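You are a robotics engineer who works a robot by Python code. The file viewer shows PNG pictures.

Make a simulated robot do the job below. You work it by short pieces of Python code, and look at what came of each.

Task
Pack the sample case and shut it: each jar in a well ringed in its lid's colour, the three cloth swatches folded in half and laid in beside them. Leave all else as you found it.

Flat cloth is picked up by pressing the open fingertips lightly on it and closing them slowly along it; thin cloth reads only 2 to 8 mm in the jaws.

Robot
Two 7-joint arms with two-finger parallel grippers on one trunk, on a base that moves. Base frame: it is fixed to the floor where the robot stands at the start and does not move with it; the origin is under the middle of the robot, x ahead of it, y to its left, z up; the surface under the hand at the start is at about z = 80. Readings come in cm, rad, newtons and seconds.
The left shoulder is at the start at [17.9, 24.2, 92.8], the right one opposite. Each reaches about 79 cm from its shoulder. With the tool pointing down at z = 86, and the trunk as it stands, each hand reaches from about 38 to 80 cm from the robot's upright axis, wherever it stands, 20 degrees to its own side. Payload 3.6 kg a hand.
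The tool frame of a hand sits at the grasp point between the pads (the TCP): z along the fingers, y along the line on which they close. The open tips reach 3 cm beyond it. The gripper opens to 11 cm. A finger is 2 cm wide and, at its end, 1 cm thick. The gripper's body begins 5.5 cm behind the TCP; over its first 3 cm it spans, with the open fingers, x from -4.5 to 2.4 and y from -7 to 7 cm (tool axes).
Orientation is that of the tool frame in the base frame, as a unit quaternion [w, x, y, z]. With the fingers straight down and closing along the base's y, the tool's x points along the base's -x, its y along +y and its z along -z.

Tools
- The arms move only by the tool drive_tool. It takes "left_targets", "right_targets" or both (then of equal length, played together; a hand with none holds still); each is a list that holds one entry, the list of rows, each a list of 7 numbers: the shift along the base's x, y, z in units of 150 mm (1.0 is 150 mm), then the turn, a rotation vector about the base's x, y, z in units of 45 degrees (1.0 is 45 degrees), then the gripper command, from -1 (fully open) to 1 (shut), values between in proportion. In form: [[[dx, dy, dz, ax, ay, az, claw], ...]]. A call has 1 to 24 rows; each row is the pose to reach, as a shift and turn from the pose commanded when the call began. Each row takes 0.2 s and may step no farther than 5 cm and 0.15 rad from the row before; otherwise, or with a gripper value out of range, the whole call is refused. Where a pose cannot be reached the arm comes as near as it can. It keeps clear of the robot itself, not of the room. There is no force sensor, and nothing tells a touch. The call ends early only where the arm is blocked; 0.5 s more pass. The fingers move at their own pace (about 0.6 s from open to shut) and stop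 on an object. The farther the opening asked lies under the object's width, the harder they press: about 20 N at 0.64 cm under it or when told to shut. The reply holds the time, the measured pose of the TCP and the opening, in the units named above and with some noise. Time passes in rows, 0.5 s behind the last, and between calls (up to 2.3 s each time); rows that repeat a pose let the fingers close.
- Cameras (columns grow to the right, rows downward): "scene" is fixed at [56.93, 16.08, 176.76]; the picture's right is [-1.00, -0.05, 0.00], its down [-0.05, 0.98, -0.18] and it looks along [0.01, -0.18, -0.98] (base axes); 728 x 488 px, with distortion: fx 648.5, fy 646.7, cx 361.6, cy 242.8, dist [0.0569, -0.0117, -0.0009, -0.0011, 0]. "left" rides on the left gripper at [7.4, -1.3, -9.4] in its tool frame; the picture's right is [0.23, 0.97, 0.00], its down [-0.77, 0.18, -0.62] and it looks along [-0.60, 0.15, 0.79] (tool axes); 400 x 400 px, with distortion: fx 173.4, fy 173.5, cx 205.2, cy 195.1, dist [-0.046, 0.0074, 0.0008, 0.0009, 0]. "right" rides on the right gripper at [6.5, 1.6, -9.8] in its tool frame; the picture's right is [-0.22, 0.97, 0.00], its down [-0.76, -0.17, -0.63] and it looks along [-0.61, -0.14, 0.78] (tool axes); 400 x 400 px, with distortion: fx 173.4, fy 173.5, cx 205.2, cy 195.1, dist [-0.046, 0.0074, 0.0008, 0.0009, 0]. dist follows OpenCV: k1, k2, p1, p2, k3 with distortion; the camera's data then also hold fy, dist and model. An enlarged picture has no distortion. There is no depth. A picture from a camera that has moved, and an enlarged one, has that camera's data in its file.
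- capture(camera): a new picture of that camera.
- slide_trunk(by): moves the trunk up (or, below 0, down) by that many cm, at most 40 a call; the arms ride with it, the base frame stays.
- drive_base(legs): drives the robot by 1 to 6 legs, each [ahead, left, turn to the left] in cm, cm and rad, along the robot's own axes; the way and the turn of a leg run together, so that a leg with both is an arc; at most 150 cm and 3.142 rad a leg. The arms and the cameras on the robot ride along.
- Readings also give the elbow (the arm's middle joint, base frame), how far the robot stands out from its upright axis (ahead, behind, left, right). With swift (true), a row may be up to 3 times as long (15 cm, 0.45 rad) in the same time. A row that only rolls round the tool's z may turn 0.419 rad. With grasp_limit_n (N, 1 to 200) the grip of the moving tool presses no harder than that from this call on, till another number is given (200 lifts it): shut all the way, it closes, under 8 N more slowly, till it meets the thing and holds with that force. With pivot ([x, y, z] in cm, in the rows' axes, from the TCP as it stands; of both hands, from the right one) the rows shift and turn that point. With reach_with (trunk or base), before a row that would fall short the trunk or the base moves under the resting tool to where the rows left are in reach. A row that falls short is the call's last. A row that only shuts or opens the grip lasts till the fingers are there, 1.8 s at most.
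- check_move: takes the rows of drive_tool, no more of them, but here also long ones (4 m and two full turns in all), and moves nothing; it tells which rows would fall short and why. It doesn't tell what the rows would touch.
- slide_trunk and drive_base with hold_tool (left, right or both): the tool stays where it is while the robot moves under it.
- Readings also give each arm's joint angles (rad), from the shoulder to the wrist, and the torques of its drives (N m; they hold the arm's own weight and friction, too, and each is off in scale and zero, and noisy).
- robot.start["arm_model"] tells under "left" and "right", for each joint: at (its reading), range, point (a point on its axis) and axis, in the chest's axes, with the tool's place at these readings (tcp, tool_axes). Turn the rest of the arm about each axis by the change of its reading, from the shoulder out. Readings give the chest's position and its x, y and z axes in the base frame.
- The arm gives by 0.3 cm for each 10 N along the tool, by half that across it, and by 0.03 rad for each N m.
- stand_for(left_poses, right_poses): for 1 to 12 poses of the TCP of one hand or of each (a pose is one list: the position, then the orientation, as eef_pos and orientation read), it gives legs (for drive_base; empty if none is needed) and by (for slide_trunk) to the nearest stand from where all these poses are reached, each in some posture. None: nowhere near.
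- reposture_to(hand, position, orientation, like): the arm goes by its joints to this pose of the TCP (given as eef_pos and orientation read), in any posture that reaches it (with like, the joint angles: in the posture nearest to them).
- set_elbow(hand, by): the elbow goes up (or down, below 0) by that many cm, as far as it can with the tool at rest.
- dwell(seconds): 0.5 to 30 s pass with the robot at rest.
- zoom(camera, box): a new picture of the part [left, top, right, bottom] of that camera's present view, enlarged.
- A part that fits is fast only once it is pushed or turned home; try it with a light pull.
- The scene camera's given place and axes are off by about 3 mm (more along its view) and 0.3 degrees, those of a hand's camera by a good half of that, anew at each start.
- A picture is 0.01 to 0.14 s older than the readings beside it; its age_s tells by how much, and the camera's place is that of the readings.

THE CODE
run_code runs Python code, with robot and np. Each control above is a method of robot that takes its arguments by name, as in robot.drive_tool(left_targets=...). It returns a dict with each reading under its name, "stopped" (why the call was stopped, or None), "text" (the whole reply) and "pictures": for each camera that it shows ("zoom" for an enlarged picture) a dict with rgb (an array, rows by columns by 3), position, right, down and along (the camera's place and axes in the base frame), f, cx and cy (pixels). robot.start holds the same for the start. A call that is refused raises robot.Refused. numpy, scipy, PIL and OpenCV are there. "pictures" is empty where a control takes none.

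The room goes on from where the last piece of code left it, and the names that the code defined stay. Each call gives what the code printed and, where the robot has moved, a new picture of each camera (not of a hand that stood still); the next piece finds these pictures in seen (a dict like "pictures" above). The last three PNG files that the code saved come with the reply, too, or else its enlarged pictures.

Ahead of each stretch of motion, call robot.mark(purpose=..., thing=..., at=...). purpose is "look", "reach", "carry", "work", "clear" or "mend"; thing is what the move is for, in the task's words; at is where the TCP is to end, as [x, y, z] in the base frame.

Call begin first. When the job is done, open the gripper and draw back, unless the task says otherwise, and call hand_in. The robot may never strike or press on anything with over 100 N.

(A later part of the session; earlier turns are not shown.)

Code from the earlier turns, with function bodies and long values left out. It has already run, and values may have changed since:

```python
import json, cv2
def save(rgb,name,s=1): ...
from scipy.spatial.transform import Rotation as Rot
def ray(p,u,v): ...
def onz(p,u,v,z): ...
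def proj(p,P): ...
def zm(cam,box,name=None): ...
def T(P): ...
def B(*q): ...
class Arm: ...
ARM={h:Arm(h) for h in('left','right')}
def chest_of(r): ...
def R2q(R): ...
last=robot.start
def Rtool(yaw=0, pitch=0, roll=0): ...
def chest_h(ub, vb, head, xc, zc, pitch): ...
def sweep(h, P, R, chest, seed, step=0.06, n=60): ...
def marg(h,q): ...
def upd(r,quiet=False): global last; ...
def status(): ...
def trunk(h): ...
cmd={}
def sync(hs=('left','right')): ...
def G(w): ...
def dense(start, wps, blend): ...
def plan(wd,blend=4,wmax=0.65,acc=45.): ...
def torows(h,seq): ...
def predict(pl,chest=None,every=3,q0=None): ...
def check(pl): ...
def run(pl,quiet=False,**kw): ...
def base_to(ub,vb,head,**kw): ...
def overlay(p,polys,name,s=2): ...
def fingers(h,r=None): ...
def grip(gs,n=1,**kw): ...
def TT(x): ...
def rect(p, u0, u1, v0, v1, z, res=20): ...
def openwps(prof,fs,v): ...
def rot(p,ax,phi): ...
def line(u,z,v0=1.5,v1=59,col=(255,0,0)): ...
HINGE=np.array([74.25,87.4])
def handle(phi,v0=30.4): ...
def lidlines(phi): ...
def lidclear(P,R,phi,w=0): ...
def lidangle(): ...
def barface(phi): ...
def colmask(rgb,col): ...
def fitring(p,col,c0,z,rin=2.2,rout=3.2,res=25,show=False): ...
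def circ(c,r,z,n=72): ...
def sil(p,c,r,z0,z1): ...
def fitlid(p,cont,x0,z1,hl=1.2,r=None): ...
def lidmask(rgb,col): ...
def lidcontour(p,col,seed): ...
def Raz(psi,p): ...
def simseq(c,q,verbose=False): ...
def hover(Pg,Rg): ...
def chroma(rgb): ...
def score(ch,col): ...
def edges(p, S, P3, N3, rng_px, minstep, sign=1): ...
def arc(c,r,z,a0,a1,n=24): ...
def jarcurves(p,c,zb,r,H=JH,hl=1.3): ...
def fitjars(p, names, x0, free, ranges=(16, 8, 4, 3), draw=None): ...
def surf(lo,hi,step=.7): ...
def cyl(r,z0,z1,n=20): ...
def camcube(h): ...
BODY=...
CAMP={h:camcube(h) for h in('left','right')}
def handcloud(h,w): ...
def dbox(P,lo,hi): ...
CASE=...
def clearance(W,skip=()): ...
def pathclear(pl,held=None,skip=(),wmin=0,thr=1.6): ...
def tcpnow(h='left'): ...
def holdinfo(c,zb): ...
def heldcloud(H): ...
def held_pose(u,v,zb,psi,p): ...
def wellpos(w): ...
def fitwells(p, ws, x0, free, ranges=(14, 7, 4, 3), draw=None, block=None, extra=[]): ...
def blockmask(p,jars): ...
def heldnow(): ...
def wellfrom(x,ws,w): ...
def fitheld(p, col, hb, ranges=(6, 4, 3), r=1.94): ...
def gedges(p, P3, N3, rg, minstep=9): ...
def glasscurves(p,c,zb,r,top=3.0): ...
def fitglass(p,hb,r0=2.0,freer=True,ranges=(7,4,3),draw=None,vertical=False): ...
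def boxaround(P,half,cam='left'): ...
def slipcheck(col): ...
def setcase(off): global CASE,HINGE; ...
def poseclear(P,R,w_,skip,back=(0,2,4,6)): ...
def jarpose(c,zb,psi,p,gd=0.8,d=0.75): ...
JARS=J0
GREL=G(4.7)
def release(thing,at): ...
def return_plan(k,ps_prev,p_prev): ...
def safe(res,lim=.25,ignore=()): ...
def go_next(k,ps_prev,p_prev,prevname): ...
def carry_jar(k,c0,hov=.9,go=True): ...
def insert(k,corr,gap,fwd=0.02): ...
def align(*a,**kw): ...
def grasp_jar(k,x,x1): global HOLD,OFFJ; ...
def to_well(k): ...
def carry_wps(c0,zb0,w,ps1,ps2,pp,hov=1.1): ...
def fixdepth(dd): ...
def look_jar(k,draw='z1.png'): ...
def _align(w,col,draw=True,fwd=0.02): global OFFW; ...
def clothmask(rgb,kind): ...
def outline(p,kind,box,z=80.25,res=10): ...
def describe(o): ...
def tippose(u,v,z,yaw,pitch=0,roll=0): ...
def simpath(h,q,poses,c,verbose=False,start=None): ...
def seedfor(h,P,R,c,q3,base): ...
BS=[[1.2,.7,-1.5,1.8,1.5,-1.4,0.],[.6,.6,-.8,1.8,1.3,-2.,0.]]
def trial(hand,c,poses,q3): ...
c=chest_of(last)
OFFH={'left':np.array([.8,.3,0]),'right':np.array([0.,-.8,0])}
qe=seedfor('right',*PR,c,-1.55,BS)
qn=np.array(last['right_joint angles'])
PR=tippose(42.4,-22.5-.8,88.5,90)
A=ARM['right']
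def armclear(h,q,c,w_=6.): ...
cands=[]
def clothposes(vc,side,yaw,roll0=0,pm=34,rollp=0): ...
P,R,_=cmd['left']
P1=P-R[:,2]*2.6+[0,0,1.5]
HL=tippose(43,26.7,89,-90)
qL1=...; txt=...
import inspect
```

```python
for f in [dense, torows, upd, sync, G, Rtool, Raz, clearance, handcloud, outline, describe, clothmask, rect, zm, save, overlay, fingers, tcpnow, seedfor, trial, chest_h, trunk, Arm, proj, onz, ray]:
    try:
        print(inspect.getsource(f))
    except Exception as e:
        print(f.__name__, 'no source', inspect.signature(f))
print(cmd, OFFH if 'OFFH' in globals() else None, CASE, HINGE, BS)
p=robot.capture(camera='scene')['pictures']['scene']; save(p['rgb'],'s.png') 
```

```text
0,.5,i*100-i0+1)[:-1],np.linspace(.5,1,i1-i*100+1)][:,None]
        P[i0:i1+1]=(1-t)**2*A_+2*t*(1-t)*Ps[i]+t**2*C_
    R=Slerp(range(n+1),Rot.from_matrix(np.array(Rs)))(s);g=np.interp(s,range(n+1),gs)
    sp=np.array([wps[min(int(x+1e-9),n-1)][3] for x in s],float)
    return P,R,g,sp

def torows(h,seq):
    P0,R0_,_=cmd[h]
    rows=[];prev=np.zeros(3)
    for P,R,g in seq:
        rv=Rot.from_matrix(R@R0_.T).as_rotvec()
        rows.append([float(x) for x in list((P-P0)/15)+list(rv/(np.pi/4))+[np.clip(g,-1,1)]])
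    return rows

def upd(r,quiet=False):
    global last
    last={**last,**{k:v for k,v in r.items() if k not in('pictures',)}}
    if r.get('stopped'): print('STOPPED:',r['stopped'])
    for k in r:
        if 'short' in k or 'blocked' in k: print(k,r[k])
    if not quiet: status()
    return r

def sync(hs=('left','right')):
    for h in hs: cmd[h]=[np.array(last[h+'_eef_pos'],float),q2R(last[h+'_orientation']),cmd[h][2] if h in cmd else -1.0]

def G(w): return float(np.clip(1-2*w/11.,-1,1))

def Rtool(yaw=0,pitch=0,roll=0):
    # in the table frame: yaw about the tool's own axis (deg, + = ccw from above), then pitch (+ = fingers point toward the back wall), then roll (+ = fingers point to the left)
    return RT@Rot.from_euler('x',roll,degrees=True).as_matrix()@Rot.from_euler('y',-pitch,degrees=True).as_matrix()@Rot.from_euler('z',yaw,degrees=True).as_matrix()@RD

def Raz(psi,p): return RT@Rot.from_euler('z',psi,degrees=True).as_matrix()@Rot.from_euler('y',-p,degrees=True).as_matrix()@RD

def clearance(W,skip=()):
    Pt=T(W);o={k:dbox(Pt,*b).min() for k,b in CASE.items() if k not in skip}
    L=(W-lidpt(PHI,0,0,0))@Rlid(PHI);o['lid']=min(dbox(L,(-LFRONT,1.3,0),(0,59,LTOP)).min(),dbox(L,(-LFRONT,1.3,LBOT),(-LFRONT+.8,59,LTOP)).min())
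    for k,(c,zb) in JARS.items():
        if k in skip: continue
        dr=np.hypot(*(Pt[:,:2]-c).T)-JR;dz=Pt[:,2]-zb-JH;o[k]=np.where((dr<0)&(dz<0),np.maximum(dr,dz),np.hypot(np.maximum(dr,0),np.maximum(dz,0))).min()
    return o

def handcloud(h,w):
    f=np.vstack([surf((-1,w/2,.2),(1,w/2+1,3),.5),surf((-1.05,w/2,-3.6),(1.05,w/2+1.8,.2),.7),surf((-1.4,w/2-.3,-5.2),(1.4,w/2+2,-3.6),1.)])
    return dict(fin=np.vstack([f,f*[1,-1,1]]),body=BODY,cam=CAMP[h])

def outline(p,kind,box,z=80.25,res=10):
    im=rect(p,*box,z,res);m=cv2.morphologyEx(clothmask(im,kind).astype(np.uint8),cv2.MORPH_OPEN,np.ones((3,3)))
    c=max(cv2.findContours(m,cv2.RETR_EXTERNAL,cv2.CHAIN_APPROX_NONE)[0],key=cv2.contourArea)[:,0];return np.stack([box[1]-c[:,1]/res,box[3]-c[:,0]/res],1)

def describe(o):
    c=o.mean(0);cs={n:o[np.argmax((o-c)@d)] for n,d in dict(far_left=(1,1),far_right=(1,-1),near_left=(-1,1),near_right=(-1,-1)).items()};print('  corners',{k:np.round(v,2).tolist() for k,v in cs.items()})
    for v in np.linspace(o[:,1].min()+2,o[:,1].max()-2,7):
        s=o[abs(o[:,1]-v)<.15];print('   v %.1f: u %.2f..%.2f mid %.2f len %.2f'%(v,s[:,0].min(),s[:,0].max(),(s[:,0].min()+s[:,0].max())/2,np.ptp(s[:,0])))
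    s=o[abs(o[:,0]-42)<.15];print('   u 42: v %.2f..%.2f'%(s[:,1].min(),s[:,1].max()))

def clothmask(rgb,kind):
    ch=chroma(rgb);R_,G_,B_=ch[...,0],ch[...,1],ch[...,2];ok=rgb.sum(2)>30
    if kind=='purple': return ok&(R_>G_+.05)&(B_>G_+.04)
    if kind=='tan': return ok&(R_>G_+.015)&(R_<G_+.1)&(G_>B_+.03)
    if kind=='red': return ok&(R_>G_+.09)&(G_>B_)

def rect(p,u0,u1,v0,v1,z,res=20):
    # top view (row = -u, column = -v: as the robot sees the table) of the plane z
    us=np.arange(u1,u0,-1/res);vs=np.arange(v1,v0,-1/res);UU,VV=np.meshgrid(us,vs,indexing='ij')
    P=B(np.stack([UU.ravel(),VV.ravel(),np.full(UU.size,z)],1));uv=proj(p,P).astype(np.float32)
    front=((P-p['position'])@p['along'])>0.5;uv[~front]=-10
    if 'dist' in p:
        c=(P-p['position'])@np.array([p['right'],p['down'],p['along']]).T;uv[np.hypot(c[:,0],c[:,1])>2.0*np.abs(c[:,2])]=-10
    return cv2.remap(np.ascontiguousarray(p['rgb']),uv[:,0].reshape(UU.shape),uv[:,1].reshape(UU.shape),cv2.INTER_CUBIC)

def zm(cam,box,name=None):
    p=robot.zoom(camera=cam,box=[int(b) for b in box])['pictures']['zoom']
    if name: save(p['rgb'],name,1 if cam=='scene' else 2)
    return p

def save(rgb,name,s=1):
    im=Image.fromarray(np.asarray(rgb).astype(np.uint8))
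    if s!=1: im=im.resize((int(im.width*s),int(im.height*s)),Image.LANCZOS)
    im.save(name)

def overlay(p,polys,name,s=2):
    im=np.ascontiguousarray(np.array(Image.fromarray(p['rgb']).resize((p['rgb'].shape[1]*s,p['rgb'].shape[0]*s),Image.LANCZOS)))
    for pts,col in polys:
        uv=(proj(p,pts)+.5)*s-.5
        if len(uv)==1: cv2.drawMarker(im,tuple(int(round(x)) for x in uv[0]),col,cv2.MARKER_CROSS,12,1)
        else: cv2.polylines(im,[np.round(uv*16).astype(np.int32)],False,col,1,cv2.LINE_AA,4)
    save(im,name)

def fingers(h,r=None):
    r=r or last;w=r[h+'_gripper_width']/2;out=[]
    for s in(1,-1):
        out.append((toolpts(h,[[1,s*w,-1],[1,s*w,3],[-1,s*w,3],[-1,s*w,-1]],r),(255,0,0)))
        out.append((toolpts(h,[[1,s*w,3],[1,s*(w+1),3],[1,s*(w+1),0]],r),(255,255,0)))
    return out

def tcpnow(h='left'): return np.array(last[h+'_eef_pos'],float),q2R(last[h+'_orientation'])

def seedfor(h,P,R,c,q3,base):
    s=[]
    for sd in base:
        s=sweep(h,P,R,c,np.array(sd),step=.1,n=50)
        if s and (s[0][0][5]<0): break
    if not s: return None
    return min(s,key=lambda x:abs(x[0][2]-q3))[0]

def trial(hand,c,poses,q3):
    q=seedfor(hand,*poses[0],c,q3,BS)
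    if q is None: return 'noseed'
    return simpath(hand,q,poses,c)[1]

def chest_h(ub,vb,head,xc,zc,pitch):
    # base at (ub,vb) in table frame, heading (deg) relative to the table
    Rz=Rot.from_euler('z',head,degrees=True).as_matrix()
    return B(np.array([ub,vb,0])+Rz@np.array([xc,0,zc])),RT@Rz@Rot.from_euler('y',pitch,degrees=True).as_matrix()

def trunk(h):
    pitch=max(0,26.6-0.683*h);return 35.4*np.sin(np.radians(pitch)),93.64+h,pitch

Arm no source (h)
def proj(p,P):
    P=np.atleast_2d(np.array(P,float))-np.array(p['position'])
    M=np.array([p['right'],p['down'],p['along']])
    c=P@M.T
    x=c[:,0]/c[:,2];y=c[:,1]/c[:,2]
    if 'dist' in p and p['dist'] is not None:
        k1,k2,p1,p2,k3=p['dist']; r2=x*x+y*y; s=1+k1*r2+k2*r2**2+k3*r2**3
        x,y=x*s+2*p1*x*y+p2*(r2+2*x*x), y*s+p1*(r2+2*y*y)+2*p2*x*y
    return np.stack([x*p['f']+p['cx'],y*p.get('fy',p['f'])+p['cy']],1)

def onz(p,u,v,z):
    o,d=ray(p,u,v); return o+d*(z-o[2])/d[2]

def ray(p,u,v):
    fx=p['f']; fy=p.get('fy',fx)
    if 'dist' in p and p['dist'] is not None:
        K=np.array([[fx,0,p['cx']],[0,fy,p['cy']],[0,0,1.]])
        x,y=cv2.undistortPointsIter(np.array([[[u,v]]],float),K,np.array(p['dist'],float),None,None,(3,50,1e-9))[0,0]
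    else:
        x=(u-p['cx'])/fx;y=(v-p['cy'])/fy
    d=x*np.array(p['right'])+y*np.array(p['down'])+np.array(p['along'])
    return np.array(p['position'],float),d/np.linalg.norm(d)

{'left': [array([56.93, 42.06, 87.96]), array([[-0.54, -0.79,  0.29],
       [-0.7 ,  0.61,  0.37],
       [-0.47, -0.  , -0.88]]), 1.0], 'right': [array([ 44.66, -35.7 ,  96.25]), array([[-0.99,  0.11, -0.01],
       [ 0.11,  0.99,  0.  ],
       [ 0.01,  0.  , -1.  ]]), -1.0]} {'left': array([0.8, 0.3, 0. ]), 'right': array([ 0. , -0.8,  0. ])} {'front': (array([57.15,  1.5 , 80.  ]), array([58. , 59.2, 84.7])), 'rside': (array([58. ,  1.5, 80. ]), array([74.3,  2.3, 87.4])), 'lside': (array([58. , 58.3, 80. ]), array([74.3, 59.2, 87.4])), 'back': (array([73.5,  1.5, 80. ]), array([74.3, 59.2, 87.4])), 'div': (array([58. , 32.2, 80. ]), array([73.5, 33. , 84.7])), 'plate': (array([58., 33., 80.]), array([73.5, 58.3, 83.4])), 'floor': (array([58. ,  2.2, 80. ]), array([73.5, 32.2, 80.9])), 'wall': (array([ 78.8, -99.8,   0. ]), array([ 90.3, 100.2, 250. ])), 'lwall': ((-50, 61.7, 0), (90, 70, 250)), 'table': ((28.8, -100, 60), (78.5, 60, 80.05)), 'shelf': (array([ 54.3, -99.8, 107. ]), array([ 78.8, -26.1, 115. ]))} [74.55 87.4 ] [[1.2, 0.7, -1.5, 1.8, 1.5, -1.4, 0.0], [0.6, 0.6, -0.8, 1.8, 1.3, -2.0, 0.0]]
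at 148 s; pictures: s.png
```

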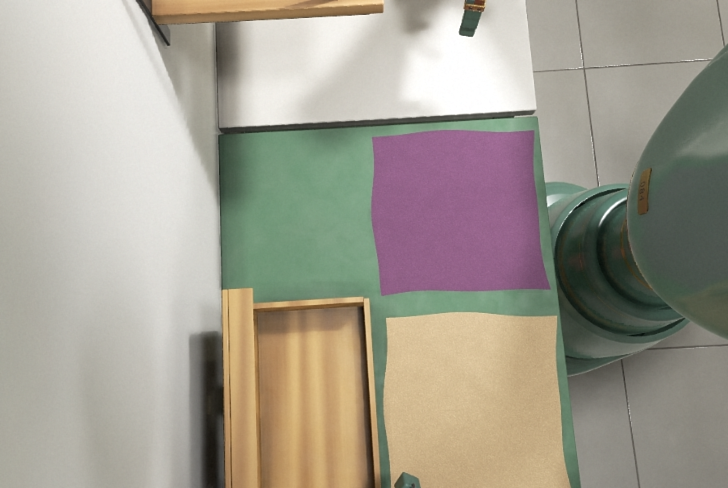

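```python
print(ARM['right'].rng.T)
c=chest_h(6.5,2,3,*trunk(30))
qR=np.array(last['right_joint angles'])
P,R,pts,_=ARM['right'].fk(qR,c);print(T(P),[T(x).round(1).tolist() for x in pts])
# right arm clearance while the base moves
for t in np.linspace(0,1,6):
    cc=chest_h(6.83+(6.5-6.83)*t,-7.12+(2+7.12)*t,-12.1+15.1*t,*trunk(30));o,P=armclear('right',qR,cc,11.);print(t,o,T(P), T(ARM['right'].fk(qR,cc)[2][5]))
```

```text
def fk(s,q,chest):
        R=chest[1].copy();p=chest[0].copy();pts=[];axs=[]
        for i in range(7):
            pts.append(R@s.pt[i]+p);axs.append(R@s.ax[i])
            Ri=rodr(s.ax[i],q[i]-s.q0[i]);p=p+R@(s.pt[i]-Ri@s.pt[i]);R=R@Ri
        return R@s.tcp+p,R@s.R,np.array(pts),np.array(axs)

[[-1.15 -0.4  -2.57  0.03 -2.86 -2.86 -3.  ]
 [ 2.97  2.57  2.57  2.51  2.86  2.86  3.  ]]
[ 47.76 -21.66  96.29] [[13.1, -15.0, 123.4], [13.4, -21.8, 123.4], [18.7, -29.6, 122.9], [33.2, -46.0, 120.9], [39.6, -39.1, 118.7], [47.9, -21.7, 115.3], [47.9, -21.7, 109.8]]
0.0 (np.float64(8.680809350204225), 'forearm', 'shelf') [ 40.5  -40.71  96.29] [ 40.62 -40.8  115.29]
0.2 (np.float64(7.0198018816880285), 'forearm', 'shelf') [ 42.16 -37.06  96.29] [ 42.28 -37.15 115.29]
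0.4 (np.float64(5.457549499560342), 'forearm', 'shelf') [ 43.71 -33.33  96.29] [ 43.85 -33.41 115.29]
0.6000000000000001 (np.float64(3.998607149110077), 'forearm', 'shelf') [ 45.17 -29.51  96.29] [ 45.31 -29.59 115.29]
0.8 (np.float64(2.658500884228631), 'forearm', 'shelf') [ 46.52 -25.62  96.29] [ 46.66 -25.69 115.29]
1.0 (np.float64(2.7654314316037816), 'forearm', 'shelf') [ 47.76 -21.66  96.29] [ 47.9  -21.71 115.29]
at 148 s; pictures: none, as the robot has not moved
```

```python
np.set_printoptions(precision=2,suppress=True,linewidth=200)
c=chest_h(6.5,2,3,*trunk(30))
PT=clothposes(16.1,-1,90);PP=clothposes(-12.1,-1,90)
for q3 in (-2.2,-1.9,-1.6,-1.3,-1.0,-.7):
    q=seedfor('right',*PT[0],c,q3,BS)
    if q is None: continue
    q1,s1=simpath('right',q,PT,c);q2,s2=simpath('right',q1,PP,c,start=PT[-1])
    print(q3,q,T(ARM['right'].fk(q,c)[2][3]),s1,'|',s2)
```

```text
-2.2 [ 1.87 -0.02 -2.21  1.79  1.93 -1.06  0.49] [ 44.15 -17.14 127.57] m 0.22 j(3, 6) ev -14 d 54 q6 1.0 | m 0.06 j(3, 0) ev -15 d 54 q6 0.9
-1.9 [ 1.55  0.14 -1.88  1.79  1.82 -1.53  0.63] [ 44.41 -21.76 118.61] m 0.41 j(2, 5) ev -18 d 54 q6 1.3 | m 0.21 j(4, 2) ev -18 d 54 q6 1.3
-1.6 [ 1.3   0.18 -1.62  1.79  1.78 -1.87  0.7 ] [ 42.57 -23.08 111.94] m 0.43 j(2, 5) ev -18 d 54 q6 1.5 | m 0.21 j(4, 2) ev -18 d 54 q6 1.5
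-1.3 [ 1.01  0.15 -1.31  1.79  1.77 -2.28  0.78] [ 38.58 -22.42 104.73] m 0.39 j(2, 5) ev -17 d 54 q6 1.6 | m 0.21 j(4, 2) ev -17 d 54 q6 1.6
-1.0 [ 0.73  0.03 -1.01  1.79  1.85 -2.8   0.94] [ 32.86 -19.24  98.97] m 0.03 j(6, 3) ev -15 d 54 q6 1.7 | m 0.03 j(6, 3) ev -15 d 54 q6 1.7
-0.7 [ 0.73  0.03 -1.01  1.79  1.85 -2.8   0.94] [ 32.86 -19.24  98.97] m 0.03 j(6, 3) ev -15 d 54 q6 1.7 | m 0.03 j(6, 3) ev -15 d 54 q6 1.7
at 148 s; pictures: none, as the robot has not moved
```

```python
from scipy.optimize import minimize
c0=chest_of(last);c=chest_h(6.5,2,3,*trunk(30))
AR=ARM['right']
qend=seedfor('right',*PT[0],c,-1.7,BS);print(qend)
def segdev(Ps):
    a,b=Ps[0],Ps[-1];d=b-a;t=np.clip((Ps-a)@d/(d@d),0,1);return np.linalg.norm(Ps-(a+t[:,None]*d),axis=1).max()
def flipinfo(qa,qb,c,n=15):
    F=[AR.fk(qa+(qb-qa)*t,c) for t in np.linspace(0,1,n)];Ps=np.array([f[0] for f in F])
    return Ps,segdev(Ps),np.linalg.norm(np.diff(Ps,axis=0),axis=1).sum(),sum(Rot.from_matrix(F[i+1][1]@F[i][1].T).magnitude() for i in range(n-1))
# candidate pre-flip poses (table frame at the NEW stand), reached by rows in branch A
for (u,v,z,yaw,pit,rol) in [(42,-14,97,0,0,0),(44,-10,100,0,20,20),(46,-4,104,0,25,45),(46,2,108,0,25,60),(44,0,104,0,15,45)]:
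    Pa,Ra=B(u,v,z),Rtool(yaw,pit,rol)
    P0,R0=AR.fk(qR,c)[:2];qa,s=simpath('right',qR,[(Pa,Ra)],c,start=(P0,R0))
    Ps,dev,L,rot_=flipinfo(qa,qend,c)
    print((u,v,z,yaw,pit,rol),qa,s,'dev %.1f L %.0f rot %.1f'%(dev,L,rot_),min(armclear('right',qa+(qend-qa)*t,c,8)[0] for t in np.linspace(0,1,9)))
    print(T(Ps)[::2].round(0).tolist())
```

```text
[ 1.4   0.17 -1.72  1.79  1.8  -1.73  0.67]
(42, -14, 97, 0, 0, 0) [ 1.53  0.85 -1.69  2.28 -2.34  1.76 -2.19] m 0.24 j(4, 0) ev -42 d 34 q6 1.7 dev 21.0 L 67 rot 5.3 (np.float64(5.870130381485675), 'forearm', 'shelf')
[[42.0, -14.0, 97.0], [37.0, -4.0, 99.0], [35.0, 5.0, 105.0], [39.0, 12.0, 110.0], [47.0, 15.0, 109.0], [51.0, 15.0, 102.0], [49.0, 11.0, 94.0], [42.0, 6.0, 91.0]]
(44, -10, 100, 0, 20, 20) [ 1.41  0.97 -1.57  2.46 -2.62  1.44 -1.88] m 0.05 j(4, 0) ev -45 d 33 q6 1.4 dev 21.9 L 65 rot 5.4 (np.float64(6.019138574258999), 'forearm', 'shelf')
[[44.0, -10.0, 100.0], [37.0, -1.0, 101.0], [35.0, 6.0, 107.0], [40.0, 11.0, 112.0], [47.0, 14.0, 110.0], [51.0, 13.0, 103.0], [49.0, 10.0, 95.0], [42.0, 6.0, 91.0]]
(46, -4, 104, 0, 25, 45) [ 1.21  0.96 -1.37  2.44 -2.67  1.06 -1.59] m 0.07 j(4, 0) ev -45 d 34 q6 1.1 dev 19.2 L 60 rot 5.3 (np.float64(6.218495499634004), 'forearm', 'shelf')
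[[46.0, -4.0, 104.0], [40.0, 3.0, 106.0], [39.0, 8.0, 112.0], [44.0, 11.0, 115.0], [50.0, 13.0, 111.0], [53.0, 13.0, 103.0], [49.0, 10.0, 95.0], [42.0, 6.0, 91.0]]
(46, 2, 108, 0, 25, 60) [ 1.11  0.8  -1.25  2.41 -2.76  0.97 -1.4 ] m 0.10 j(5, 0) ev -41 d 34 q6 1.0 dev 15.1 L 59 rot 5.3 (np.float64(6.28680522380435), 'forearm', 'shelf')
[[46.0, 2.0, 108.0], [39.0, 8.0, 110.0], [38.0, 11.0, 115.0], [43.0, 14.0, 117.0], [50.0, 15.0, 113.0], [52.0, 15.0, 104.0], [49.0, 11.0, 95.0], [42.0, 6.0, 91.0]]
(44, 0, 104, 0, 15, 45) [ 1.23  0.82 -1.36  2.38 -2.47  1.1  -1.69] m 0.14 j(4, 0) ev -42 d 34 q6 1.1 dev 18.1 L 59 rot 5.2 (np.float64(6.151702066044924), 'forearm', 'shelf')
[[44.0, -0.0, 104.0], [38.0, 6.0, 107.0], [38.0, 11.0, 113.0], [43.0, 14.0, 115.0], [49.0, 15.0, 112.0], [52.0, 14.0, 103.0], [49.0, 11.0, 95.0], [42.0, 6.0, 91.0]]
at 148 s; pictures: none, as the robot has not moved
```

```python
def tot(qb,verbose=False):
    Ps,dev,L,rot_=flipinfo(qR,qb,c)
    Pb,Rb,pts,_=AR.fk(qb,c)
    L2=np.linalg.norm(Pb-PT[0][0]);r2=Rot.from_matrix(Rb@PT[0][1].T).magnitude()
    pen=5*max(0,dev-17)**2+50*max(0,qb[5]+.9)**2+3*max(0,91-Ps[:,2].min())**2+30*(qb[2]-qend[2])**2+2*max(0,T(Pb)[1]-8)**2
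    if verbose: print('dev %.1f L %.0f rot %.1f | L2 %.1f r2 %.2f'%(dev,L,rot_,L2,r2),T(Pb),T(Rb[:,2]))
    return L+L2+8*(rot_+r2)+pen
print(flipinfo(qR,qend,c)[1:])
res=minimize(tot,qend,method='Powell',options=dict(xtol=1e-2,ftol=1e-4));qb=res.x;print(qb,res.fun);tot(qb,True)
print(simpath('right',qb,PT,c,True,start=AR.fk(qb,c)[:2]))
for cc in (c0,c):
    print(T(flipinfo(qR,qb,cc)[0])[::2].round(0).tolist(),min(armclear('right',qR+(qb-qR)*t,cc,11)[0] for t in np.linspace(0,1,15)))
```

```text
(np.float64(20.633636076648965), np.float64(66.05890383520595), 5.330072561840706)
[ 1.    0.62 -1.94  1.97 -1.04 -0.76 -3.63] 62.602716290500204
dev 2.6 L 30 rot 2.1 | L2 0.0 r2 1.66 [42.3  5.8 91. ] [ 0.47  0.88 -0.1 ]
    r 0 [ 2.09 -0.13 -2.49  1.96 -1.8   0.51 -2.74] [ 42.18 -14.5  133.57]
(array([ 2.09, -0.13, -2.49,  1.96, -1.8 ,  0.51, -2.74]), 'FAIL@0 j(7, 0)')
[[41.0, -40.0, 96.0], [41.0, -34.0, 93.0], [41.0, -27.0, 91.0], [41.0, -22.0, 91.0], [41.0, -17.0, 91.0], [41.0, -14.0, 92.0], [42.0, -12.0, 92.0], [42.0, -12.0, 91.0]] (np.float64(2.45269203265039), 'cam', 'table')
[[48.0, -22.0, 96.0], [46.0, -15.0, 93.0], [45.0, -9.0, 91.0], [43.0, -4.0, 91.0], [42.0, 1.0, 91.0], [41.0, 4.0, 92.0], [42.0, 6.0, 92.0], [42.0, 6.0, 91.0]] (np.float64(2.4295591010299376), 'cam', 'table')
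at 148 s; pictures: none, as the robot has not moved
```

```python
bnds=[(.9,1.9),(0.05,.9),(-1.9,-1.5),(1.4,2.3),(.7,2.0),(-1.9,-.8),(-.8,1.2)]
def tot(qb,verbose=False):
    Ps,dev,L,rot_=flipinfo(qR,qb,c)
    Pb,Rb,pts,_=AR.fk(qb,c)
    L2=np.linalg.norm(Pb-PT[0][0]);r2=Rot.from_matrix(Rb@PT[0][1].T).magnitude()
    pen=5*max(0,dev-17)**2+3*max(0,92-Ps[:,2].min())**2+30*(qb[2]-qend[2])**2+2*max(0,T(Pb)[1]-8)**2
    if verbose: print('dev %.1f L %.0f rot %.1f | L2 %.1f r2 %.2f'%(dev,L,rot_,L2,r2),T(Pb),T(Rb[:,2]))
    return L+L2+10*(rot_+r2)+pen
res=minimize(tot,qend,method='L-BFGS-B',bounds=bnds);qb=res.x;print(qb,res.fun);tot(qb,True)
print(simpath('right',qb,PT,c,True,start=AR.fk(qb,c)[:2]))
for cc in (c0,c):
    print(T(flipinfo(qR,qb,cc)[0])[::2].round(0).tolist(),min(armclear('right',qR+(qb-qR)*t,cc,11)[0] for t in np.linspace(0,1,15)))
```

```text
[ 1.27  0.6  -1.82  2.15  0.7  -0.8  -0.48] 100.32155721911705
dev 12.0 L 46 rot 4.0 | L2 1.0 r2 1.35 [42.39  5.42 91.88] [ 0.23  0.69 -0.69]
    r 0 [ 1.45  0.16 -1.77  1.79  1.8  -1.67  0.66] [ 43.85 -22.51 115.88]
    r 1 [ 1.28  0.14 -1.82  1.64  1.6  -1.57  0.55] [ 42.04 -21.9  110.62]
    r 2 [ 1.57  0.17 -1.74  1.86  1.81 -1.74  0.75] [ 44.54 -22.63 119.61]
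    r 3 [ 1.6   0.14 -1.7   1.66  1.67 -1.74  0.58] [ 44.66 -21.83 120.69]
    r 4 [ 1.54  0.1  -1.68  1.39  1.37 -1.59  0.37] [ 44.4  -20.45 118.79]
    r 5 [ 1.45  0.02 -1.7   1.11  1.22 -1.38  0.18] [ 43.63 -17.99 115.95]
    r 6 [ 1.31  0.05 -1.76  1.23  1.21 -1.4   0.31] [ 42.4  -18.95 111.8 ]
    r 7 [ 1.49  0.11 -1.65  1.42  1.65 -1.68  0.36] [ 44.16 -20.79 117.3 ]
(array([ 1.49,  0.11, -1.65,  1.42,  1.65, -1.68,  0.36]), 'm 0.36 j(4, 0) ev -18 d 54 q6 0.9')
[[41.0, -40.0, 96.0], [39.0, -31.0, 96.0], [38.0, -22.0, 99.0], [39.0, -16.0, 102.0], [41.0, -13.0, 104.0], [44.0, -12.0, 103.0], [45.0, -12.0, 98.0], [42.0, -13.0, 92.0]] (np.float64(4.146076833976867), 'cam', 'shelf')
[[48.0, -22.0, 96.0], [43.0, -13.0, 96.0], [40.0, -5.0, 99.0], [40.0, 1.0, 102.0], [41.0, 5.0, 104.0], [44.0, 7.0, 103.0], [45.0, 7.0, 98.0], [42.0, 5.0, 92.0]] (np.float64(2.7654314316037816), 'forearm', 'shelf')
at 148 s; pictures: none, as the robot has not moved
```

```python
def tot(qb,verbose=False):
    Ps,dev,L,rot_=flipinfo(qR,qb,c)
    Pb,Rb,pts,_=AR.fk(qb,c)
    L2=np.linalg.norm(Pb-PT[0][0]);r2=Rot.from_matrix(Rb@PT[0][1].T).magnitude()
    pen=10*max(0,dev-17)**2+3*max(0,92-Ps[:,2].min())**2+30*(qb[2]-qend[2])**2+2*max(0,T(Pb)[1]-8)**2
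    if verbose: print('dev %.1f L %.0f rot %.1f | L2 %.1f r2 %.2f'%(dev,L,rot_,L2,r2),T(Pb),T(Rb[:,2]))
    return .5*L+L2+10*rot_+40*r2+pen
res=minimize(tot,qend,method='L-BFGS-B',bounds=bnds);qb=res.x;print(qb,res.fun);tot(qb,True)
print(simpath('right',qb,PT,c,False,start=AR.fk(qb,c)[:2]))
for cc in (c0,c):
    print(T(flipinfo(qR,qb,cc)[0])[::2].round(0).tolist());print([ (round(o[0],1),o[1],o[2]) for o in (armclear('right',qR+(qb-qR)*t,cc,11)[0] for t in np.linspace(0,1,9))])
```

```text
[ 1.7   0.12 -1.9   1.69  1.95 -1.45  0.47] 92.53333208182188
dev 17.1 L 64 rot 5.2 | L2 5.8 r2 0.03 [46.44  6.77 94.96] [ 0.02  0.02 -1.  ]
(array([ 1.67,  0.07, -1.9 ,  1.42,  1.75, -1.44,  0.33]), 'm 0.38 j(2, 5) ev -17 d 54 q6 1.2')
[[41.0, -40.0, 96.0], [41.0, -28.0, 99.0], [44.0, -17.0, 104.0], [49.0, -12.0, 109.0], [55.0, -9.0, 109.0], [58.0, -10.0, 104.0], [55.0, -11.0, 98.0], [47.0, -12.0, 95.0]]
[(np.float64(8.6), 'forearm', 'shelf'), (np.float64(6.8), 'forearm', 'shelf'), (np.float64(5.2), 'body', 'shelf'), (np.float64(3.8), 'body', 'shelf'), (np.float64(2.6), 'body', 'shelf'), (np.float64(1.6), 'cam', 'shelf'), (np.float64(1.2), 'cam', 'shelf'), (np.float64(5.2), 'cam', 'shelf'), (np.float64(7.1), 'forearm', 'shelf')]
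[[48.0, -22.0, 96.0], [45.0, -9.0, 99.0], [45.0, 1.0, 104.0], [49.0, 8.0, 109.0], [54.0, 12.0, 109.0], [57.0, 12.0, 104.0], [54.0, 10.0, 98.0], [46.0, 7.0, 95.0]]
[(np.float64(2.8), 'forearm', 'shelf'), (np.float64(3.4), 'forearm', 'shelf'), (np.float64(4.0), 'forearm', 'shelf'), (np.float64(4.5), 'forearm', 'shelf'), (np.float64(5.1), 'forearm', 'shelf'), (np.float64(5.7), 'forearm', 'shelf'), (np.float64(6.5), 'forearm', 'shelf'), (np.float64(7.5), 'forearm', 'shelf'), (np.float64(7.7), 'fin', 'rside')]
at 148 s; pictures: none, as the robot has not moved
```

```python
SH=CASE['shelf']
def shelfd(q,cc):
    P,R,pts,_=AR.fk(q,cc);W=np.vstack([P+CAMP['right'][::4]@R.T,P+BODY[::6]@R.T]);d1=dbox(T(W),*SH).min()
    fa=np.array([pts[3]+(pts[5]-pts[3])*t for t in np.linspace(0,1,5)]);return min(d1,dbox(T(fa),*SH).min()-5)
def tot(qb,verbose=False):
    Ps,dev,L,rot_=flipinfo(qR,qb,c)
    Pb,Rb,pts,_=AR.fk(qb,c)
    L2=np.linalg.norm(Pb-PT[0][0]);r2=Rot.from_matrix(Rb@PT[0][1].T).magnitude()
    sd=np.array([shelfd(qR+(qb-qR)*t,c0) for t in np.linspace(.1,1,10)])
    pen=10*max(0,dev-17)**2+3*max(0,92-Ps[:,2].min())**2+30*(qb[2]-qend[2])**2+2*max(0,T(Pb)[1]-8)**2+5*(np.maximum(0,6.5-sd)**2).sum()
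    if verbose: print('dev %.1f L %.0f rot %.1f | L2 %.1f r2 %.2f'%(dev,L,rot_,L2,r2),T(Pb),T(Rb[:,2]),sd)
    return .7*L+L2+10*rot_+22*r2+pen
res=minimize(tot,[1.27,.6,-1.82,2.15,.8,-.9,-.4],method='L-BFGS-B',bounds=bnds,options=dict(eps=1e-3));qb=res.x;print(qb,res.fun);tot(qb,True)
print(simpath('right',qb,PT,c,False,start=AR.fk(qb,c)[:2]))
for cc in (c0,c):
    print(T(flipinfo(qR,qb,cc)[0])[::2].round(0).tolist());print([ (round(float(o[0]),1),o[1],o[2]) for o in (armclear('right',qR+(qb-qR)*t,cc,11)[0] for t in np.linspace(0,1,9))])
```

```text
[ 1.24  0.67 -1.82  2.3   0.7  -0.99  0.3 ] 101.9118317317192
dev 12.8 L 47 rot 4.6 | L2 4.6 r2 0.84 [39.2   2.54 91.96] [ 0.25  0.63 -0.73] [ 9.13  9.76 10.5  11.36  9.9   6.61  6.33  9.14 14.02 16.57]
(array([ 1.57,  0.1 , -1.76,  1.42,  1.69, -1.57,  0.35]), 'm 0.25 j(4, 0) ev -18 d 54 q6 1.1')
[[41.0, -40.0, 96.0], [38.0, -30.0, 96.0], [37.0, -22.0, 99.0], [37.0, -16.0, 103.0], [40.0, -13.0, 105.0], [42.0, -12.0, 103.0], [42.0, -13.0, 98.0], [39.0, -15.0, 92.0]]
[(8.6, 'forearm', 'shelf'), (9.3, 'forearm', 'shelf'), (10.1, 'forearm', 'shelf'), (10.9, 'fin', 'shelf'), (9.9, 'cam', 'shelf'), (6.2, 'cam', 'shelf'), (6.9, 'cam', 'shelf'), (10.1, 'fin', 'table'), (6.2, 'fin', 'table')]
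[[48.0, -22.0, 96.0], [43.0, -13.0, 96.0], [39.0, -5.0, 99.0], [38.0, 1.0, 103.0], [40.0, 5.0, 105.0], [42.0, 6.0, 103.0], [42.0, 5.0, 98.0], [39.0, 3.0, 92.0]]
[(2.8, 'forearm', 'shelf'), (4.6, 'body', 'shelf'), (6.3, 'forearm', 'shelf'), (8.0, 'forearm', 'shelf'), (9.2, 'forearm', 'shelf'), (10.5, 'forearm', 'shelf'), (11.5, 'forearm', 'shelf'), (10.1, 'fin', 'table'), (6.1, 'fin', 'table')]
at 148 s; pictures: none, as the robot has not moved
```

```python
GP=G(5.0)
P,R,_=cmd['left'];P1=P-R[:,2]*2.6+[0,0,1.5]
HL=tippose(43,26.5,88.5,-90)
# dry run of the way out
cmd0=[x.copy() if hasattr(x,'copy') else x for x in cmd['left']];cmd['left'][2]=GREL
pl=plan({'left':[(P1,R,GREL,8),(B(54,31,95),Raz(15,20),GP,20),(HL[0],HL[1],GP,20)]},blend=3)
predict(pl);res=pathclear(pl);cmd['left']=cmd0
print(list(JARS.keys()))
check(pl)
```

```text
left 23 rows; elbow vmax 46.5, min margin 0.24, max err 0.01 end q [ 1.67  1.62 -2.07  2.28  1.63 -1.41 -0.23] elb [ 25.16  46.15 122.05]
near: l.fin-g0 0.3@1, l.fin-div 0.8@0, l.fin-front 1.1@0, l.fin-y0 1.4@0
['r1', 'y1', 'g1', 'b1', 'r0', 'b0', 'y0', 'g0']
check: every row is in reach
at 148 s; pictures: scene
```

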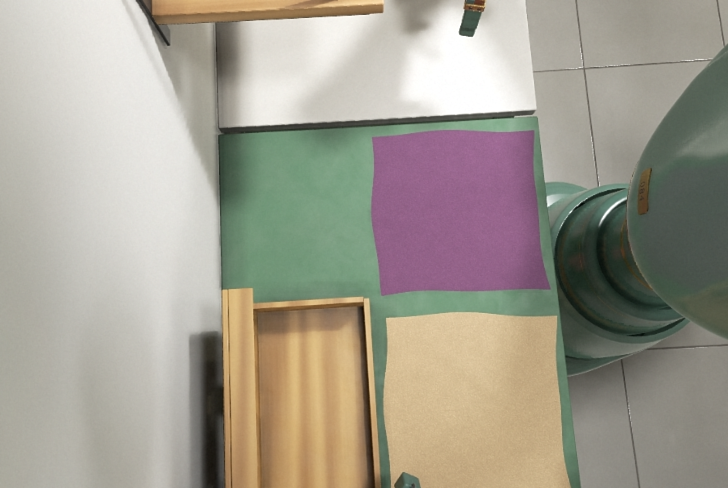

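```python
GP=G(5.5)
def stepg(seq,i,g0,g1): return [(P,R,g0 if k<i else g1) for k,(P,R,g) in enumerate(seq)]
release('jar with a green lid, now in its well',cmd['left'][0])
P,R,_=cmd['left'];P1=P-R[:,2]*2.6+[0,0,1.5]
pl=plan({'left':[(P1,R,GREL,8),(B(54,31,95),Raz(15,20),GREL,20),(HL[0],HL[1],GREL,20)]},blend=3)
pl['left']=stepg(pl['left'],10,GREL,GP)
robot.mark(purpose='reach',thing='tan cloth swatch, left end of its middle line',at=[float(x) for x in HL[0]])
run(pl)
```

```text
left tcp [42.96 26.47 91.52] z [ 0. -0. -1.] x [-0.  1. -0.] w 5.52 elb [ 25.08  46.19 122.09] q [ 1.61  1.62 -2.01  2.28  1.62 -1.41 -0.23]
right tcp [ 40.55 -40.3   96.23] z [-0.01  0.01 -1.  ] x [-0.98  0.21  0.01] w 10.99 elb [ 20.1  -60.   120.79] q [ 1.56  1.03 -1.71  2.08 -2.24  1.67 -2.57]
t 153.2 base [ 6.83 -7.12] head -12.1 chest [ 10.55  -7.43 123.63] pitch 6.1 trunk [-35.0, 41.4] out [46.0, 31.0, 62.0, 56.0]
left off cmd [-0.04 -0.03  0.02] [0.0, -0.003, 0.0]
at 153 s; pictures: scene, left
```

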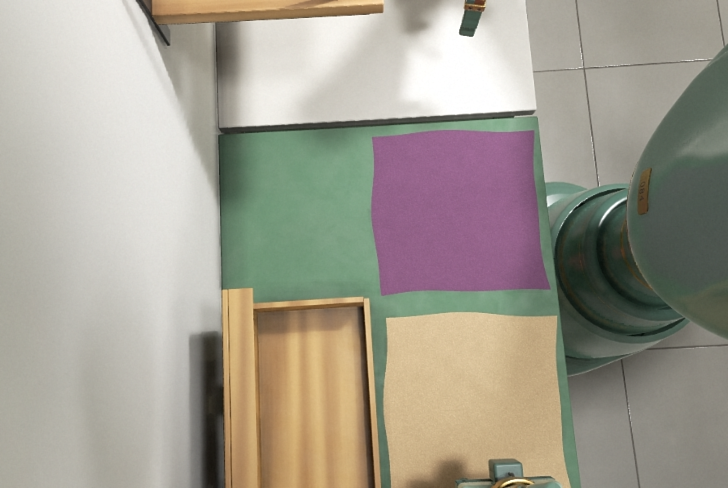

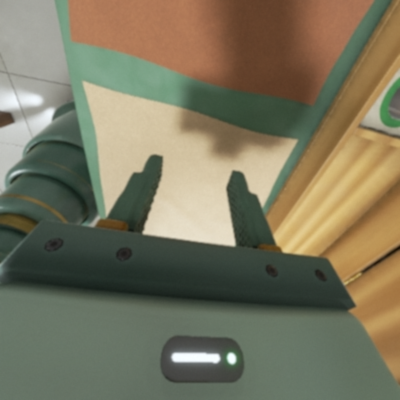

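```python
pL_tan=seen['left']
c0=chest_of(last);qR=np.array(last['right_joint angles'])
Pb,Rb=AR.fk(qb,c0)[:2];print(T(Pb))
robot.mark(purpose='reach',thing='tan cloth swatch, right end of its middle line',at=[float(x) for x in PT[0][0]])
try:
    r=upd(robot.reposture_to(hand='right',position=[float(x) for x in Pb],orientation=[float(x) for x in R2q(Rb)],like=[float(x) for x in qb]));sync(['right'])
    print(r['text'][:300])
except robot.Refused as e: print('refused',e)
```

```text
[ 38.56 -14.65  91.94]
left tcp [43.   26.48 91.52] z [ 0. -0. -1.] x [-0.  1. -0.] w 5.52 elb [ 25.08  46.19 122.09] q [ 1.61  1.62 -2.01  2.28  1.62 -1.41 -0.23]
right tcp [ 38.58 -14.63  91.92] z [ 0.41  0.54 -0.73] x [ 0.24 -0.84 -0.49] w 10.99 elb [ 26.56 -53.07 111.31] q [ 1.22  0.67 -1.81  2.3   0.7  -0.99  0.3 ]
t 157.0 base [ 6.83 -7.12] head -12.1 chest [ 10.56  -7.42 123.6 ] pitch 6.2 trunk [-35.0, 41.4] out [40.0, 31.0, 62.0, 48.0]
t: 157.0
left_eef_pos: [39.92, 30.93, 91.52]
left_orientation: [0.001, 0.668, 0.744, 0.001]
left_gripper_width: 5.52
left_joint angles: [1.614, 1.62, -2.012, 2.283, 1.625, -1.41, -0.227]
left_joint torques: [4.51, 1.79, 5.77, 1.8, -0.06, -0.06, 0.05]
left_elbow: [19.99, 48.61, 122.09]
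right_eef_pos:
at 157 s; pictures: scene, right
```

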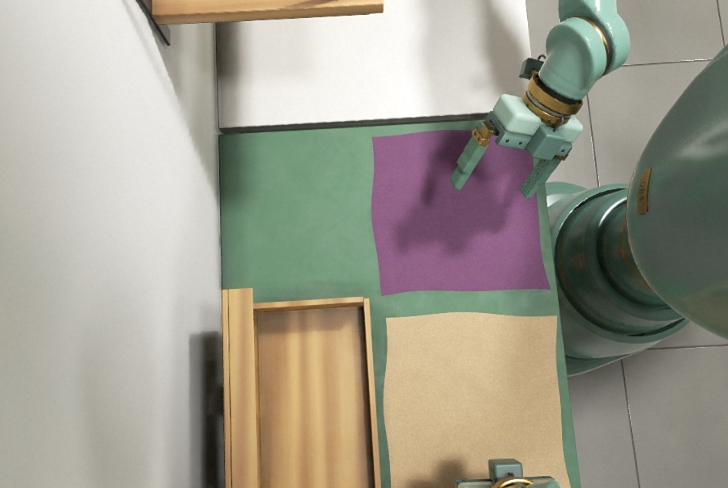

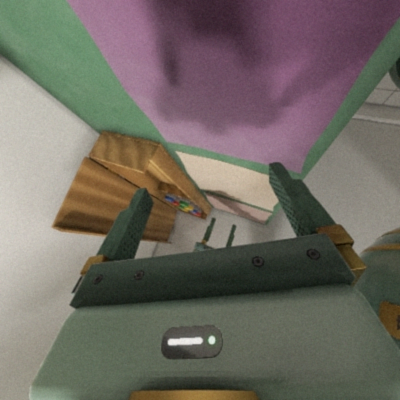

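```python
q=np.array(last['left_joint angles']);P,R=tcpnow('left');ok=True
for t in np.linspace(0,1,11):
    cc=chest_h(6.83+(6.5-6.83)*t,-7.12+(2+7.12)*t,-12.1+15.1*t,*trunk(30));q,e,pts=ARM['left'].ik(P,R,q,cc)
    ev_=T(pts[3])[1];ok&=(ev_<53.3)&(e<.1)&(marg('left',q)>.1)
print(q,T(pts[3]),marg('left',q),ok)
PTL=clothposes(16.1,1,-90);PPL=clothposes(-12.1,1,-90)
q1,s1=simpath('left',q,PTL,cc,True);q2,s2=simpath('left',q1,PPL,cc,True,start=PTL[-1]);print(s1,s2)
if ok:
    robot.mark(purpose='reach',thing='tan cloth swatch, with both hands',at=[float(x) for x in PT[0][0]])
    base_to(6.5,2,3,hold_tool='left')
```

```text
[ 1.62  0.91 -1.96  2.12  1.72 -1.45  0.05] [ 30.81  50.54 121.08] 0.3960099375107555 True
    l 0 [ 1.61  0.92 -1.97  2.13  1.69 -1.44  0.07] [ 30.67  50.62 120.79]
    l 1 [ 1.42  0.84 -1.99  1.98  1.49 -1.29  0.02] [ 31.39  49.11 116.45]
    l 2 [ 1.71  0.96 -1.92  2.21  1.68 -1.49  0.13] [ 29.87  51.39 123.02]
    l 3 [ 1.71  0.9  -1.84  2.01  1.56 -1.4  -0.01] [ 31.23  50.3  123.4 ]
    l 4 [ 1.62  0.78 -1.78  1.73  1.3  -1.2  -0.12] [ 33.97  47.56 121.37]
    l 5 [ 1.51  0.66 -1.78  1.47  1.21 -1.03 -0.23] [ 35.95  44.63 118.54]
    l 6 [ 1.39  0.71 -1.85  1.6   1.13 -1.04 -0.12] [ 34.07  45.97 115.43]
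    l 7 [ 1.63  0.79 -1.84  1.77  1.63 -1.34 -0.17] [ 33.72  47.85 121.62]
    l 0 [ 1.57  0.01 -1.89  1.69  1.86 -1.5   0.53] [ 41.93  25.69 119.08]
    l 1 [ 1.39 -0.02 -1.96  1.53  1.68 -1.41  0.44] [ 40.62  24.75 113.61]
    l 2 [ 1.69  0.02 -1.86  1.76  1.84 -1.55  0.61] [ 42.24  25.96 123.  ]
    l 3 [ 1.72  0.9  -1.85  2.01  1.56 -1.39 -0.01] [ 31.27  50.26 123.63]
    l 4 [ 1.63  0.78 -1.8   1.73  1.31 -1.19 -0.12] [ 34.02  47.53 121.59]
    l 5 [ 1.52  0.66 -1.79  1.47  1.21 -1.03 -0.23] [ 36.02  44.6  118.74]
    l 6 [ 1.4   0.71 -1.86  1.6   1.13 -1.03 -0.11] [ 34.17  45.93 115.63]
    l 7 [ 1.64  0.79 -1.85  1.77  1.63 -1.33 -0.17] [ 33.77  47.81 121.85]
m 0.30 j(4, 2) ev 51 d 48 q6 1.0 m 0.38 j(2, 1) ev 50 d 48 q6 1.0
left tcp [43.1  26.25 91.53] z [-0.  0. -1.] x [-0.  1.  0.] w 5.52 elb [ 31.68  50.39 121.68] q [ 1.65  0.89 -2.    2.12  1.72 -1.42  0.07]
right tcp [39.29  2.86 91.87] z [ 0.26  0.63 -0.73] x [ 0.45 -0.75 -0.49] w 10.99 elb [ 37.5  -37.31 111.3 ] q [ 1.22  0.67 -1.81  2.29  0.69 -0.99  0.3 ]
t 159.8 base [6.28 2.48] head 2.7 chest [ 10.32   2.61 123.63] pitch 6.1 trunk [-35.0, 41.3] out [43.0, 31.0, 54.0, 48.0]
at 160 s; pictures: scene, right
```

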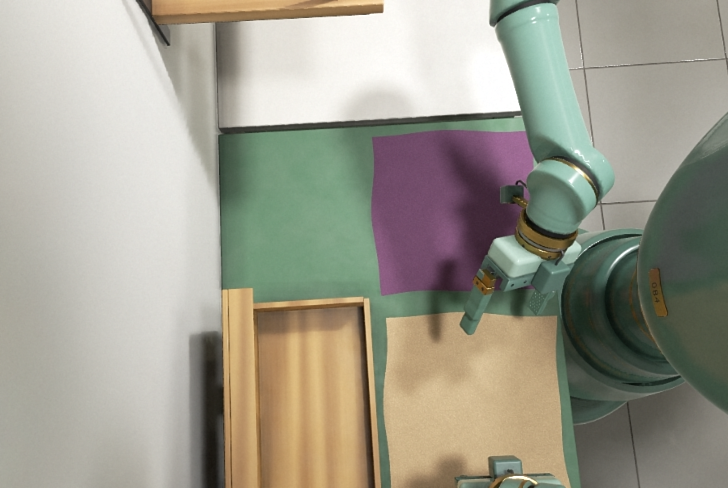

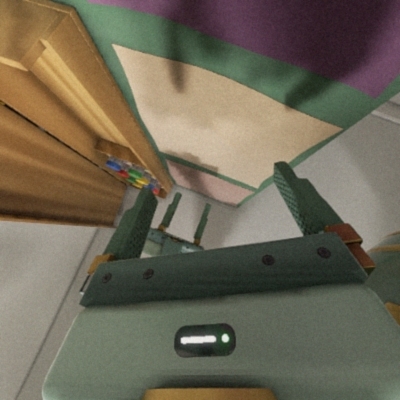

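```python
def cap(cam): return robot.capture(camera=cam)['pictures'][cam]
pl_=cap('left');pr_=cap('right');ps_=cap('scene')
box=(26,58,0,32)
ims=[rect(p,*box,80.2,14) for p in (pl_,pr_,ps_)]
def gridim(im,box,res,step=5):
    im=np.ascontiguousarray(im)
    for u in range(int(np.ceil(box[0]/step))*step,int(box[1])+1,step):
        y=int(round((box[1]-u)*res));cv2.line(im,(0,y),(8,y),(255,255,255),1);cv2.putText(im,str(u),(10,y+4),0,.35,(255,255,255),1)
    for v in range(int(np.ceil(box[2]/step))*step,int(box[3])+1,step):
        x=int(round((box[3]-v)*res));cv2.line(im,(x,0),(x,8),(255,255,255),1);cv2.putText(im,str(v),(x-6,20),0,.35,(255,255,255),1)
    return im
save(np.hstack([gridim(i,box,14) for i in ims]),'t.png')
for nm,p in (('left',pl_),('right',pr_),('scene',ps_)):
    try:
        print(nm);describe(outline(p,'tan',box,80.2))
    except Exception as e: print(e)
```

```text
left
  corners {'far_left': [54.9, 28.9], 'far_right': [53.4, 9.2], 'near_left': [30.5, 29.6], 'near_right': [30.1, 10.2]}
   v 10.9: u 30.50..53.10 mid 41.80 len 22.60
   v 13.7: u 30.80..51.70 mid 41.25 len 20.90
   v 16.5: u 30.80..50.10 mid 40.45 len 19.30
   v 19.2: u 30.90..55.20 mid 43.05 len 24.30
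   v 22.0: u 31.00..54.90 mid 42.95 len 23.90
   v 24.8: u 31.10..54.80 mid 42.95 len 23.70
   v 27.6: u 30.70..54.90 mid 42.80 len 24.20
   u 42: v 9.00..29.30
right
  corners {'far_left': [54.8, 25.6], 'far_right': [54.2, 2.7], 'near_left': [31.5, 26.5], 'near_right': [30.1, 3.7]}
   v 4.4: u 30.10..54.30 mid 42.20 len 24.20
   v 7.7: u 30.70..54.50 mid 42.60 len 23.80
   v 11.1: u 31.10..55.00 mid 43.05 len 23.90
   v 14.4: u 32.50..55.40 mid 43.95 len 22.90
   v 17.8: u 31.40..55.20 mid 43.30 len 23.80
   v 21.1: u 31.80..54.80 mid 43.30 len 23.00
   v 24.5: u 31.60..54.90 mid 43.25 len 23.30
   u 42: v 2.60..26.50
scene
  corners {'far_left': [55.1, 27.7], 'far_right': [54.2, 4.0], 'near_left': [30.2, 28.9], 'near_right': [29.4, 4.9]}
   v 5.6: u 29.40..54.30 mid 41.85 len 24.90
   v 9.2: u 29.90..54.50 mid 42.20 len 24.60
   v 12.7: u 30.20..55.10 mid 42.65 len 24.90
   v 16.2: u 30.20..55.50 mid 42.85 len 25.30
   v 19.8: u 30.40..55.40 mid 42.90 len 25.00
   v 23.3: u 30.60..55.10 mid 42.85 len 24.50
   v 26.9: u 30.40..55.10 mid 42.75 len 24.70
   u 42: v 7.00..26.80
at 160 s; pictures: t.png
```

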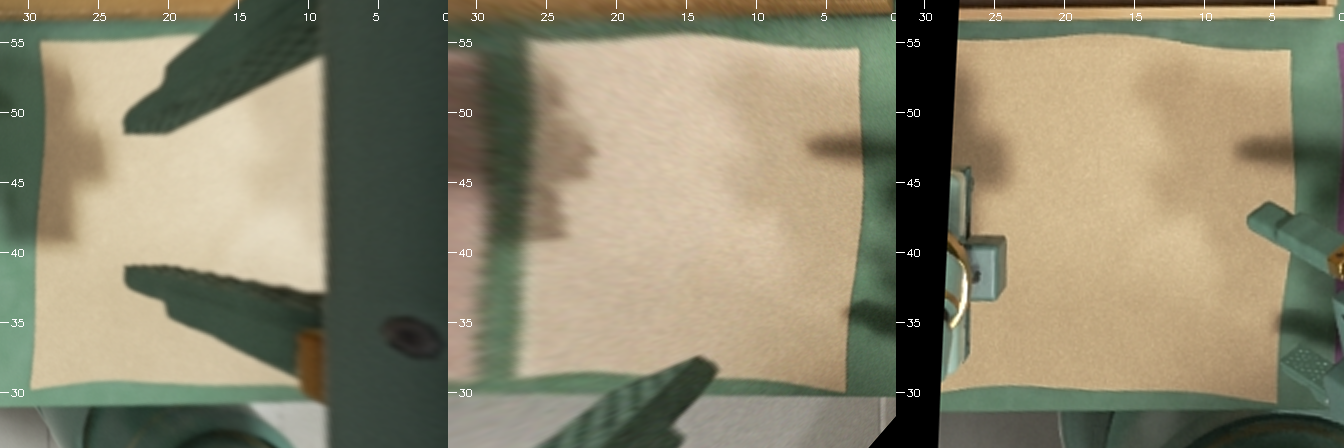

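```python
a=tippose(42.8,27.2,84.5,-90);b=tippose(42.2,4.9,84.5,90);b0=tippose(41.6,4.7,87.5,90,0,8)
am=tippose(42.9,26.7,87,-90)
pl=plan({'left':[(*am,GP,15),(*a,GP,10)],'right':[(*b0,GP,15),(*b,GP,10)]},blend=2)
predict(pl);res=pathclear(pl,thr=3);safe(res,1.)
robot.mark(purpose='reach',thing='tan cloth swatch, both ends of its middle line',at=[float(x) for x in tippose(42.2,4.9,80.1,90)[0]])
run(pl);
```

```text
left 9 rows; elbow vmax 50.5, min margin 0.40, max err 0.01 end q [ 1.55  0.89 -2.02  2.06  1.6  -1.34  0.03] elb [ 31.35  50.4  119.49]
right 9 rows; elbow vmax -22.3, min margin 0.22, max err 0.02 end q [ 1.47  0.16 -1.91  1.77  1.72 -1.49  0.6 ] elb [ 43.89 -22.34 116.17]
near: 
left tcp [42.82 27.14 87.45] z [-0.  0. -1.] x [-0.  1.  0.] w 5.52 elb [ 31.49  50.32 119.41] q [ 1.55  0.89 -2.02  2.06  1.6  -1.35  0.03]
right tcp [42.26  4.9  87.53] z [ 0.  0. -1.] x [-0. -1.  0.] w 5.52 elb [ 43.97 -22.34 116.2 ] q [ 1.47  0.16 -1.91  1.77  1.72 -1.49  0.6 ]
t 162.0 base [6.28 2.47] head 2.7 chest [ 10.35   2.63 123.63] pitch 6.1 trunk [-35.0, 41.3] out [43.0, 31.0, 54.0, 32.0]
left off cmd [ 0.02 -0.06 -0.05] [0.001, 0.004, 0.0]
right off cmd [0.06 0.   0.03] [0.0, 0.0, -0.003]
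at 162 s; pictures: scene, right, left
```

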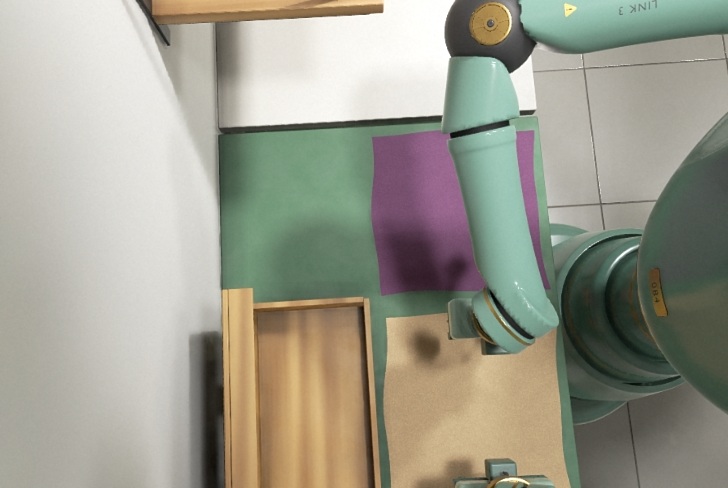

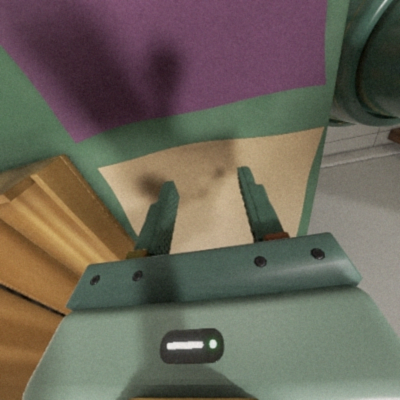

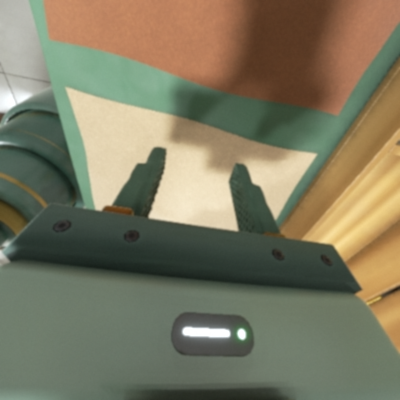

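```python
pl2=seen['left'];pr2=seen['right']
def corners(p,kind,box,z):
    o=outline(p,kind,box,z,20);c=o.mean(0);return {n:o[np.argmax((o-c)@d)] for n,d in dict(far_left=(1,1),far_right=(1,-1),near_left=(-1,1),near_right=(-1,-1)).items()}
for z in (79.6,79.9,80.2,80.5):
    print('z',z)
    for nm,ps,ks in (('L',(pl_,pl2),('far_left','near_left')),('R',(pr_,pr2),('far_right','near_right'))):
        for p in ps:
            cs=corners(p,'tan',box,z);print('  ',nm,[cs[k].round(2).tolist() for k in ks],'len %.2f mid %.2f'%(np.linalg.norm(cs[ks[0]]-cs[ks[1]]),(cs[ks[0]][0]+cs[ks[1]][0])/2))
cs=corners(ps_,'tan',box,80.2);print(cs,np.linalg.norm(cs['far_right']-cs['near_right']))
save(np.hstack([gridim(rect(p,*box,80.0,14),box,14) for p in (pl2,pr2)]),'t.png')
```

```text
z 79.6
   L [[55.3, 28.85], [30.15, 29.55]] len 25.16 mid 42.72
   L [[55.25, 28.85], [30.15, 29.6]] len 25.11 mid 42.70
   R [[54.95, 3.3], [29.65, 4.35]] len 25.32 mid 42.30
   R [[55.2, 3.4], [29.75, 4.25]] len 25.46 mid 42.48
z 79.9
   L [[55.1, 28.95], [30.3, 29.6]] len 24.81 mid 42.70
   L [[54.95, 29.0], [30.3, 29.65]] len 24.66 mid 42.62
   R [[54.65, 3.0], [29.9, 4.0]] len 24.77 mid 42.27
   R [[54.9, 3.2], [29.9, 4.15]] len 25.02 mid 42.40
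z 80.2
   L [[54.95, 28.95], [30.45, 29.65]] len 24.51 mid 42.70
   L [[54.85, 28.95], [30.5, 29.75]] len 24.36 mid 42.67
   R [[54.35, 2.75], [30.15, 3.65]] len 24.22 mid 42.25
   R [[54.6, 3.05], [30.15, 3.95]] len 24.47 mid 42.38
z 80.5
   L [[54.7, 29.1], [30.6, 29.7]] len 24.11 mid 42.65
   L [[54.55, 29.15], [30.7, 29.8]] len 23.86 mid 42.62
   R [[54.0, 2.45], [30.25, 3.45]] len 23.77 mid 42.12
   R [[54.35, 2.95], [30.25, 3.9]] len 24.12 mid 42.30
{'far_left': array([55.15, 27.7 ]), 'far_right': array([54.2 ,  3.95]), 'near_left': array([30.15, 28.9 ]), 'near_right': array([29.4,  4.9])} 24.818188894437892
at 162 s; pictures: t.png
```

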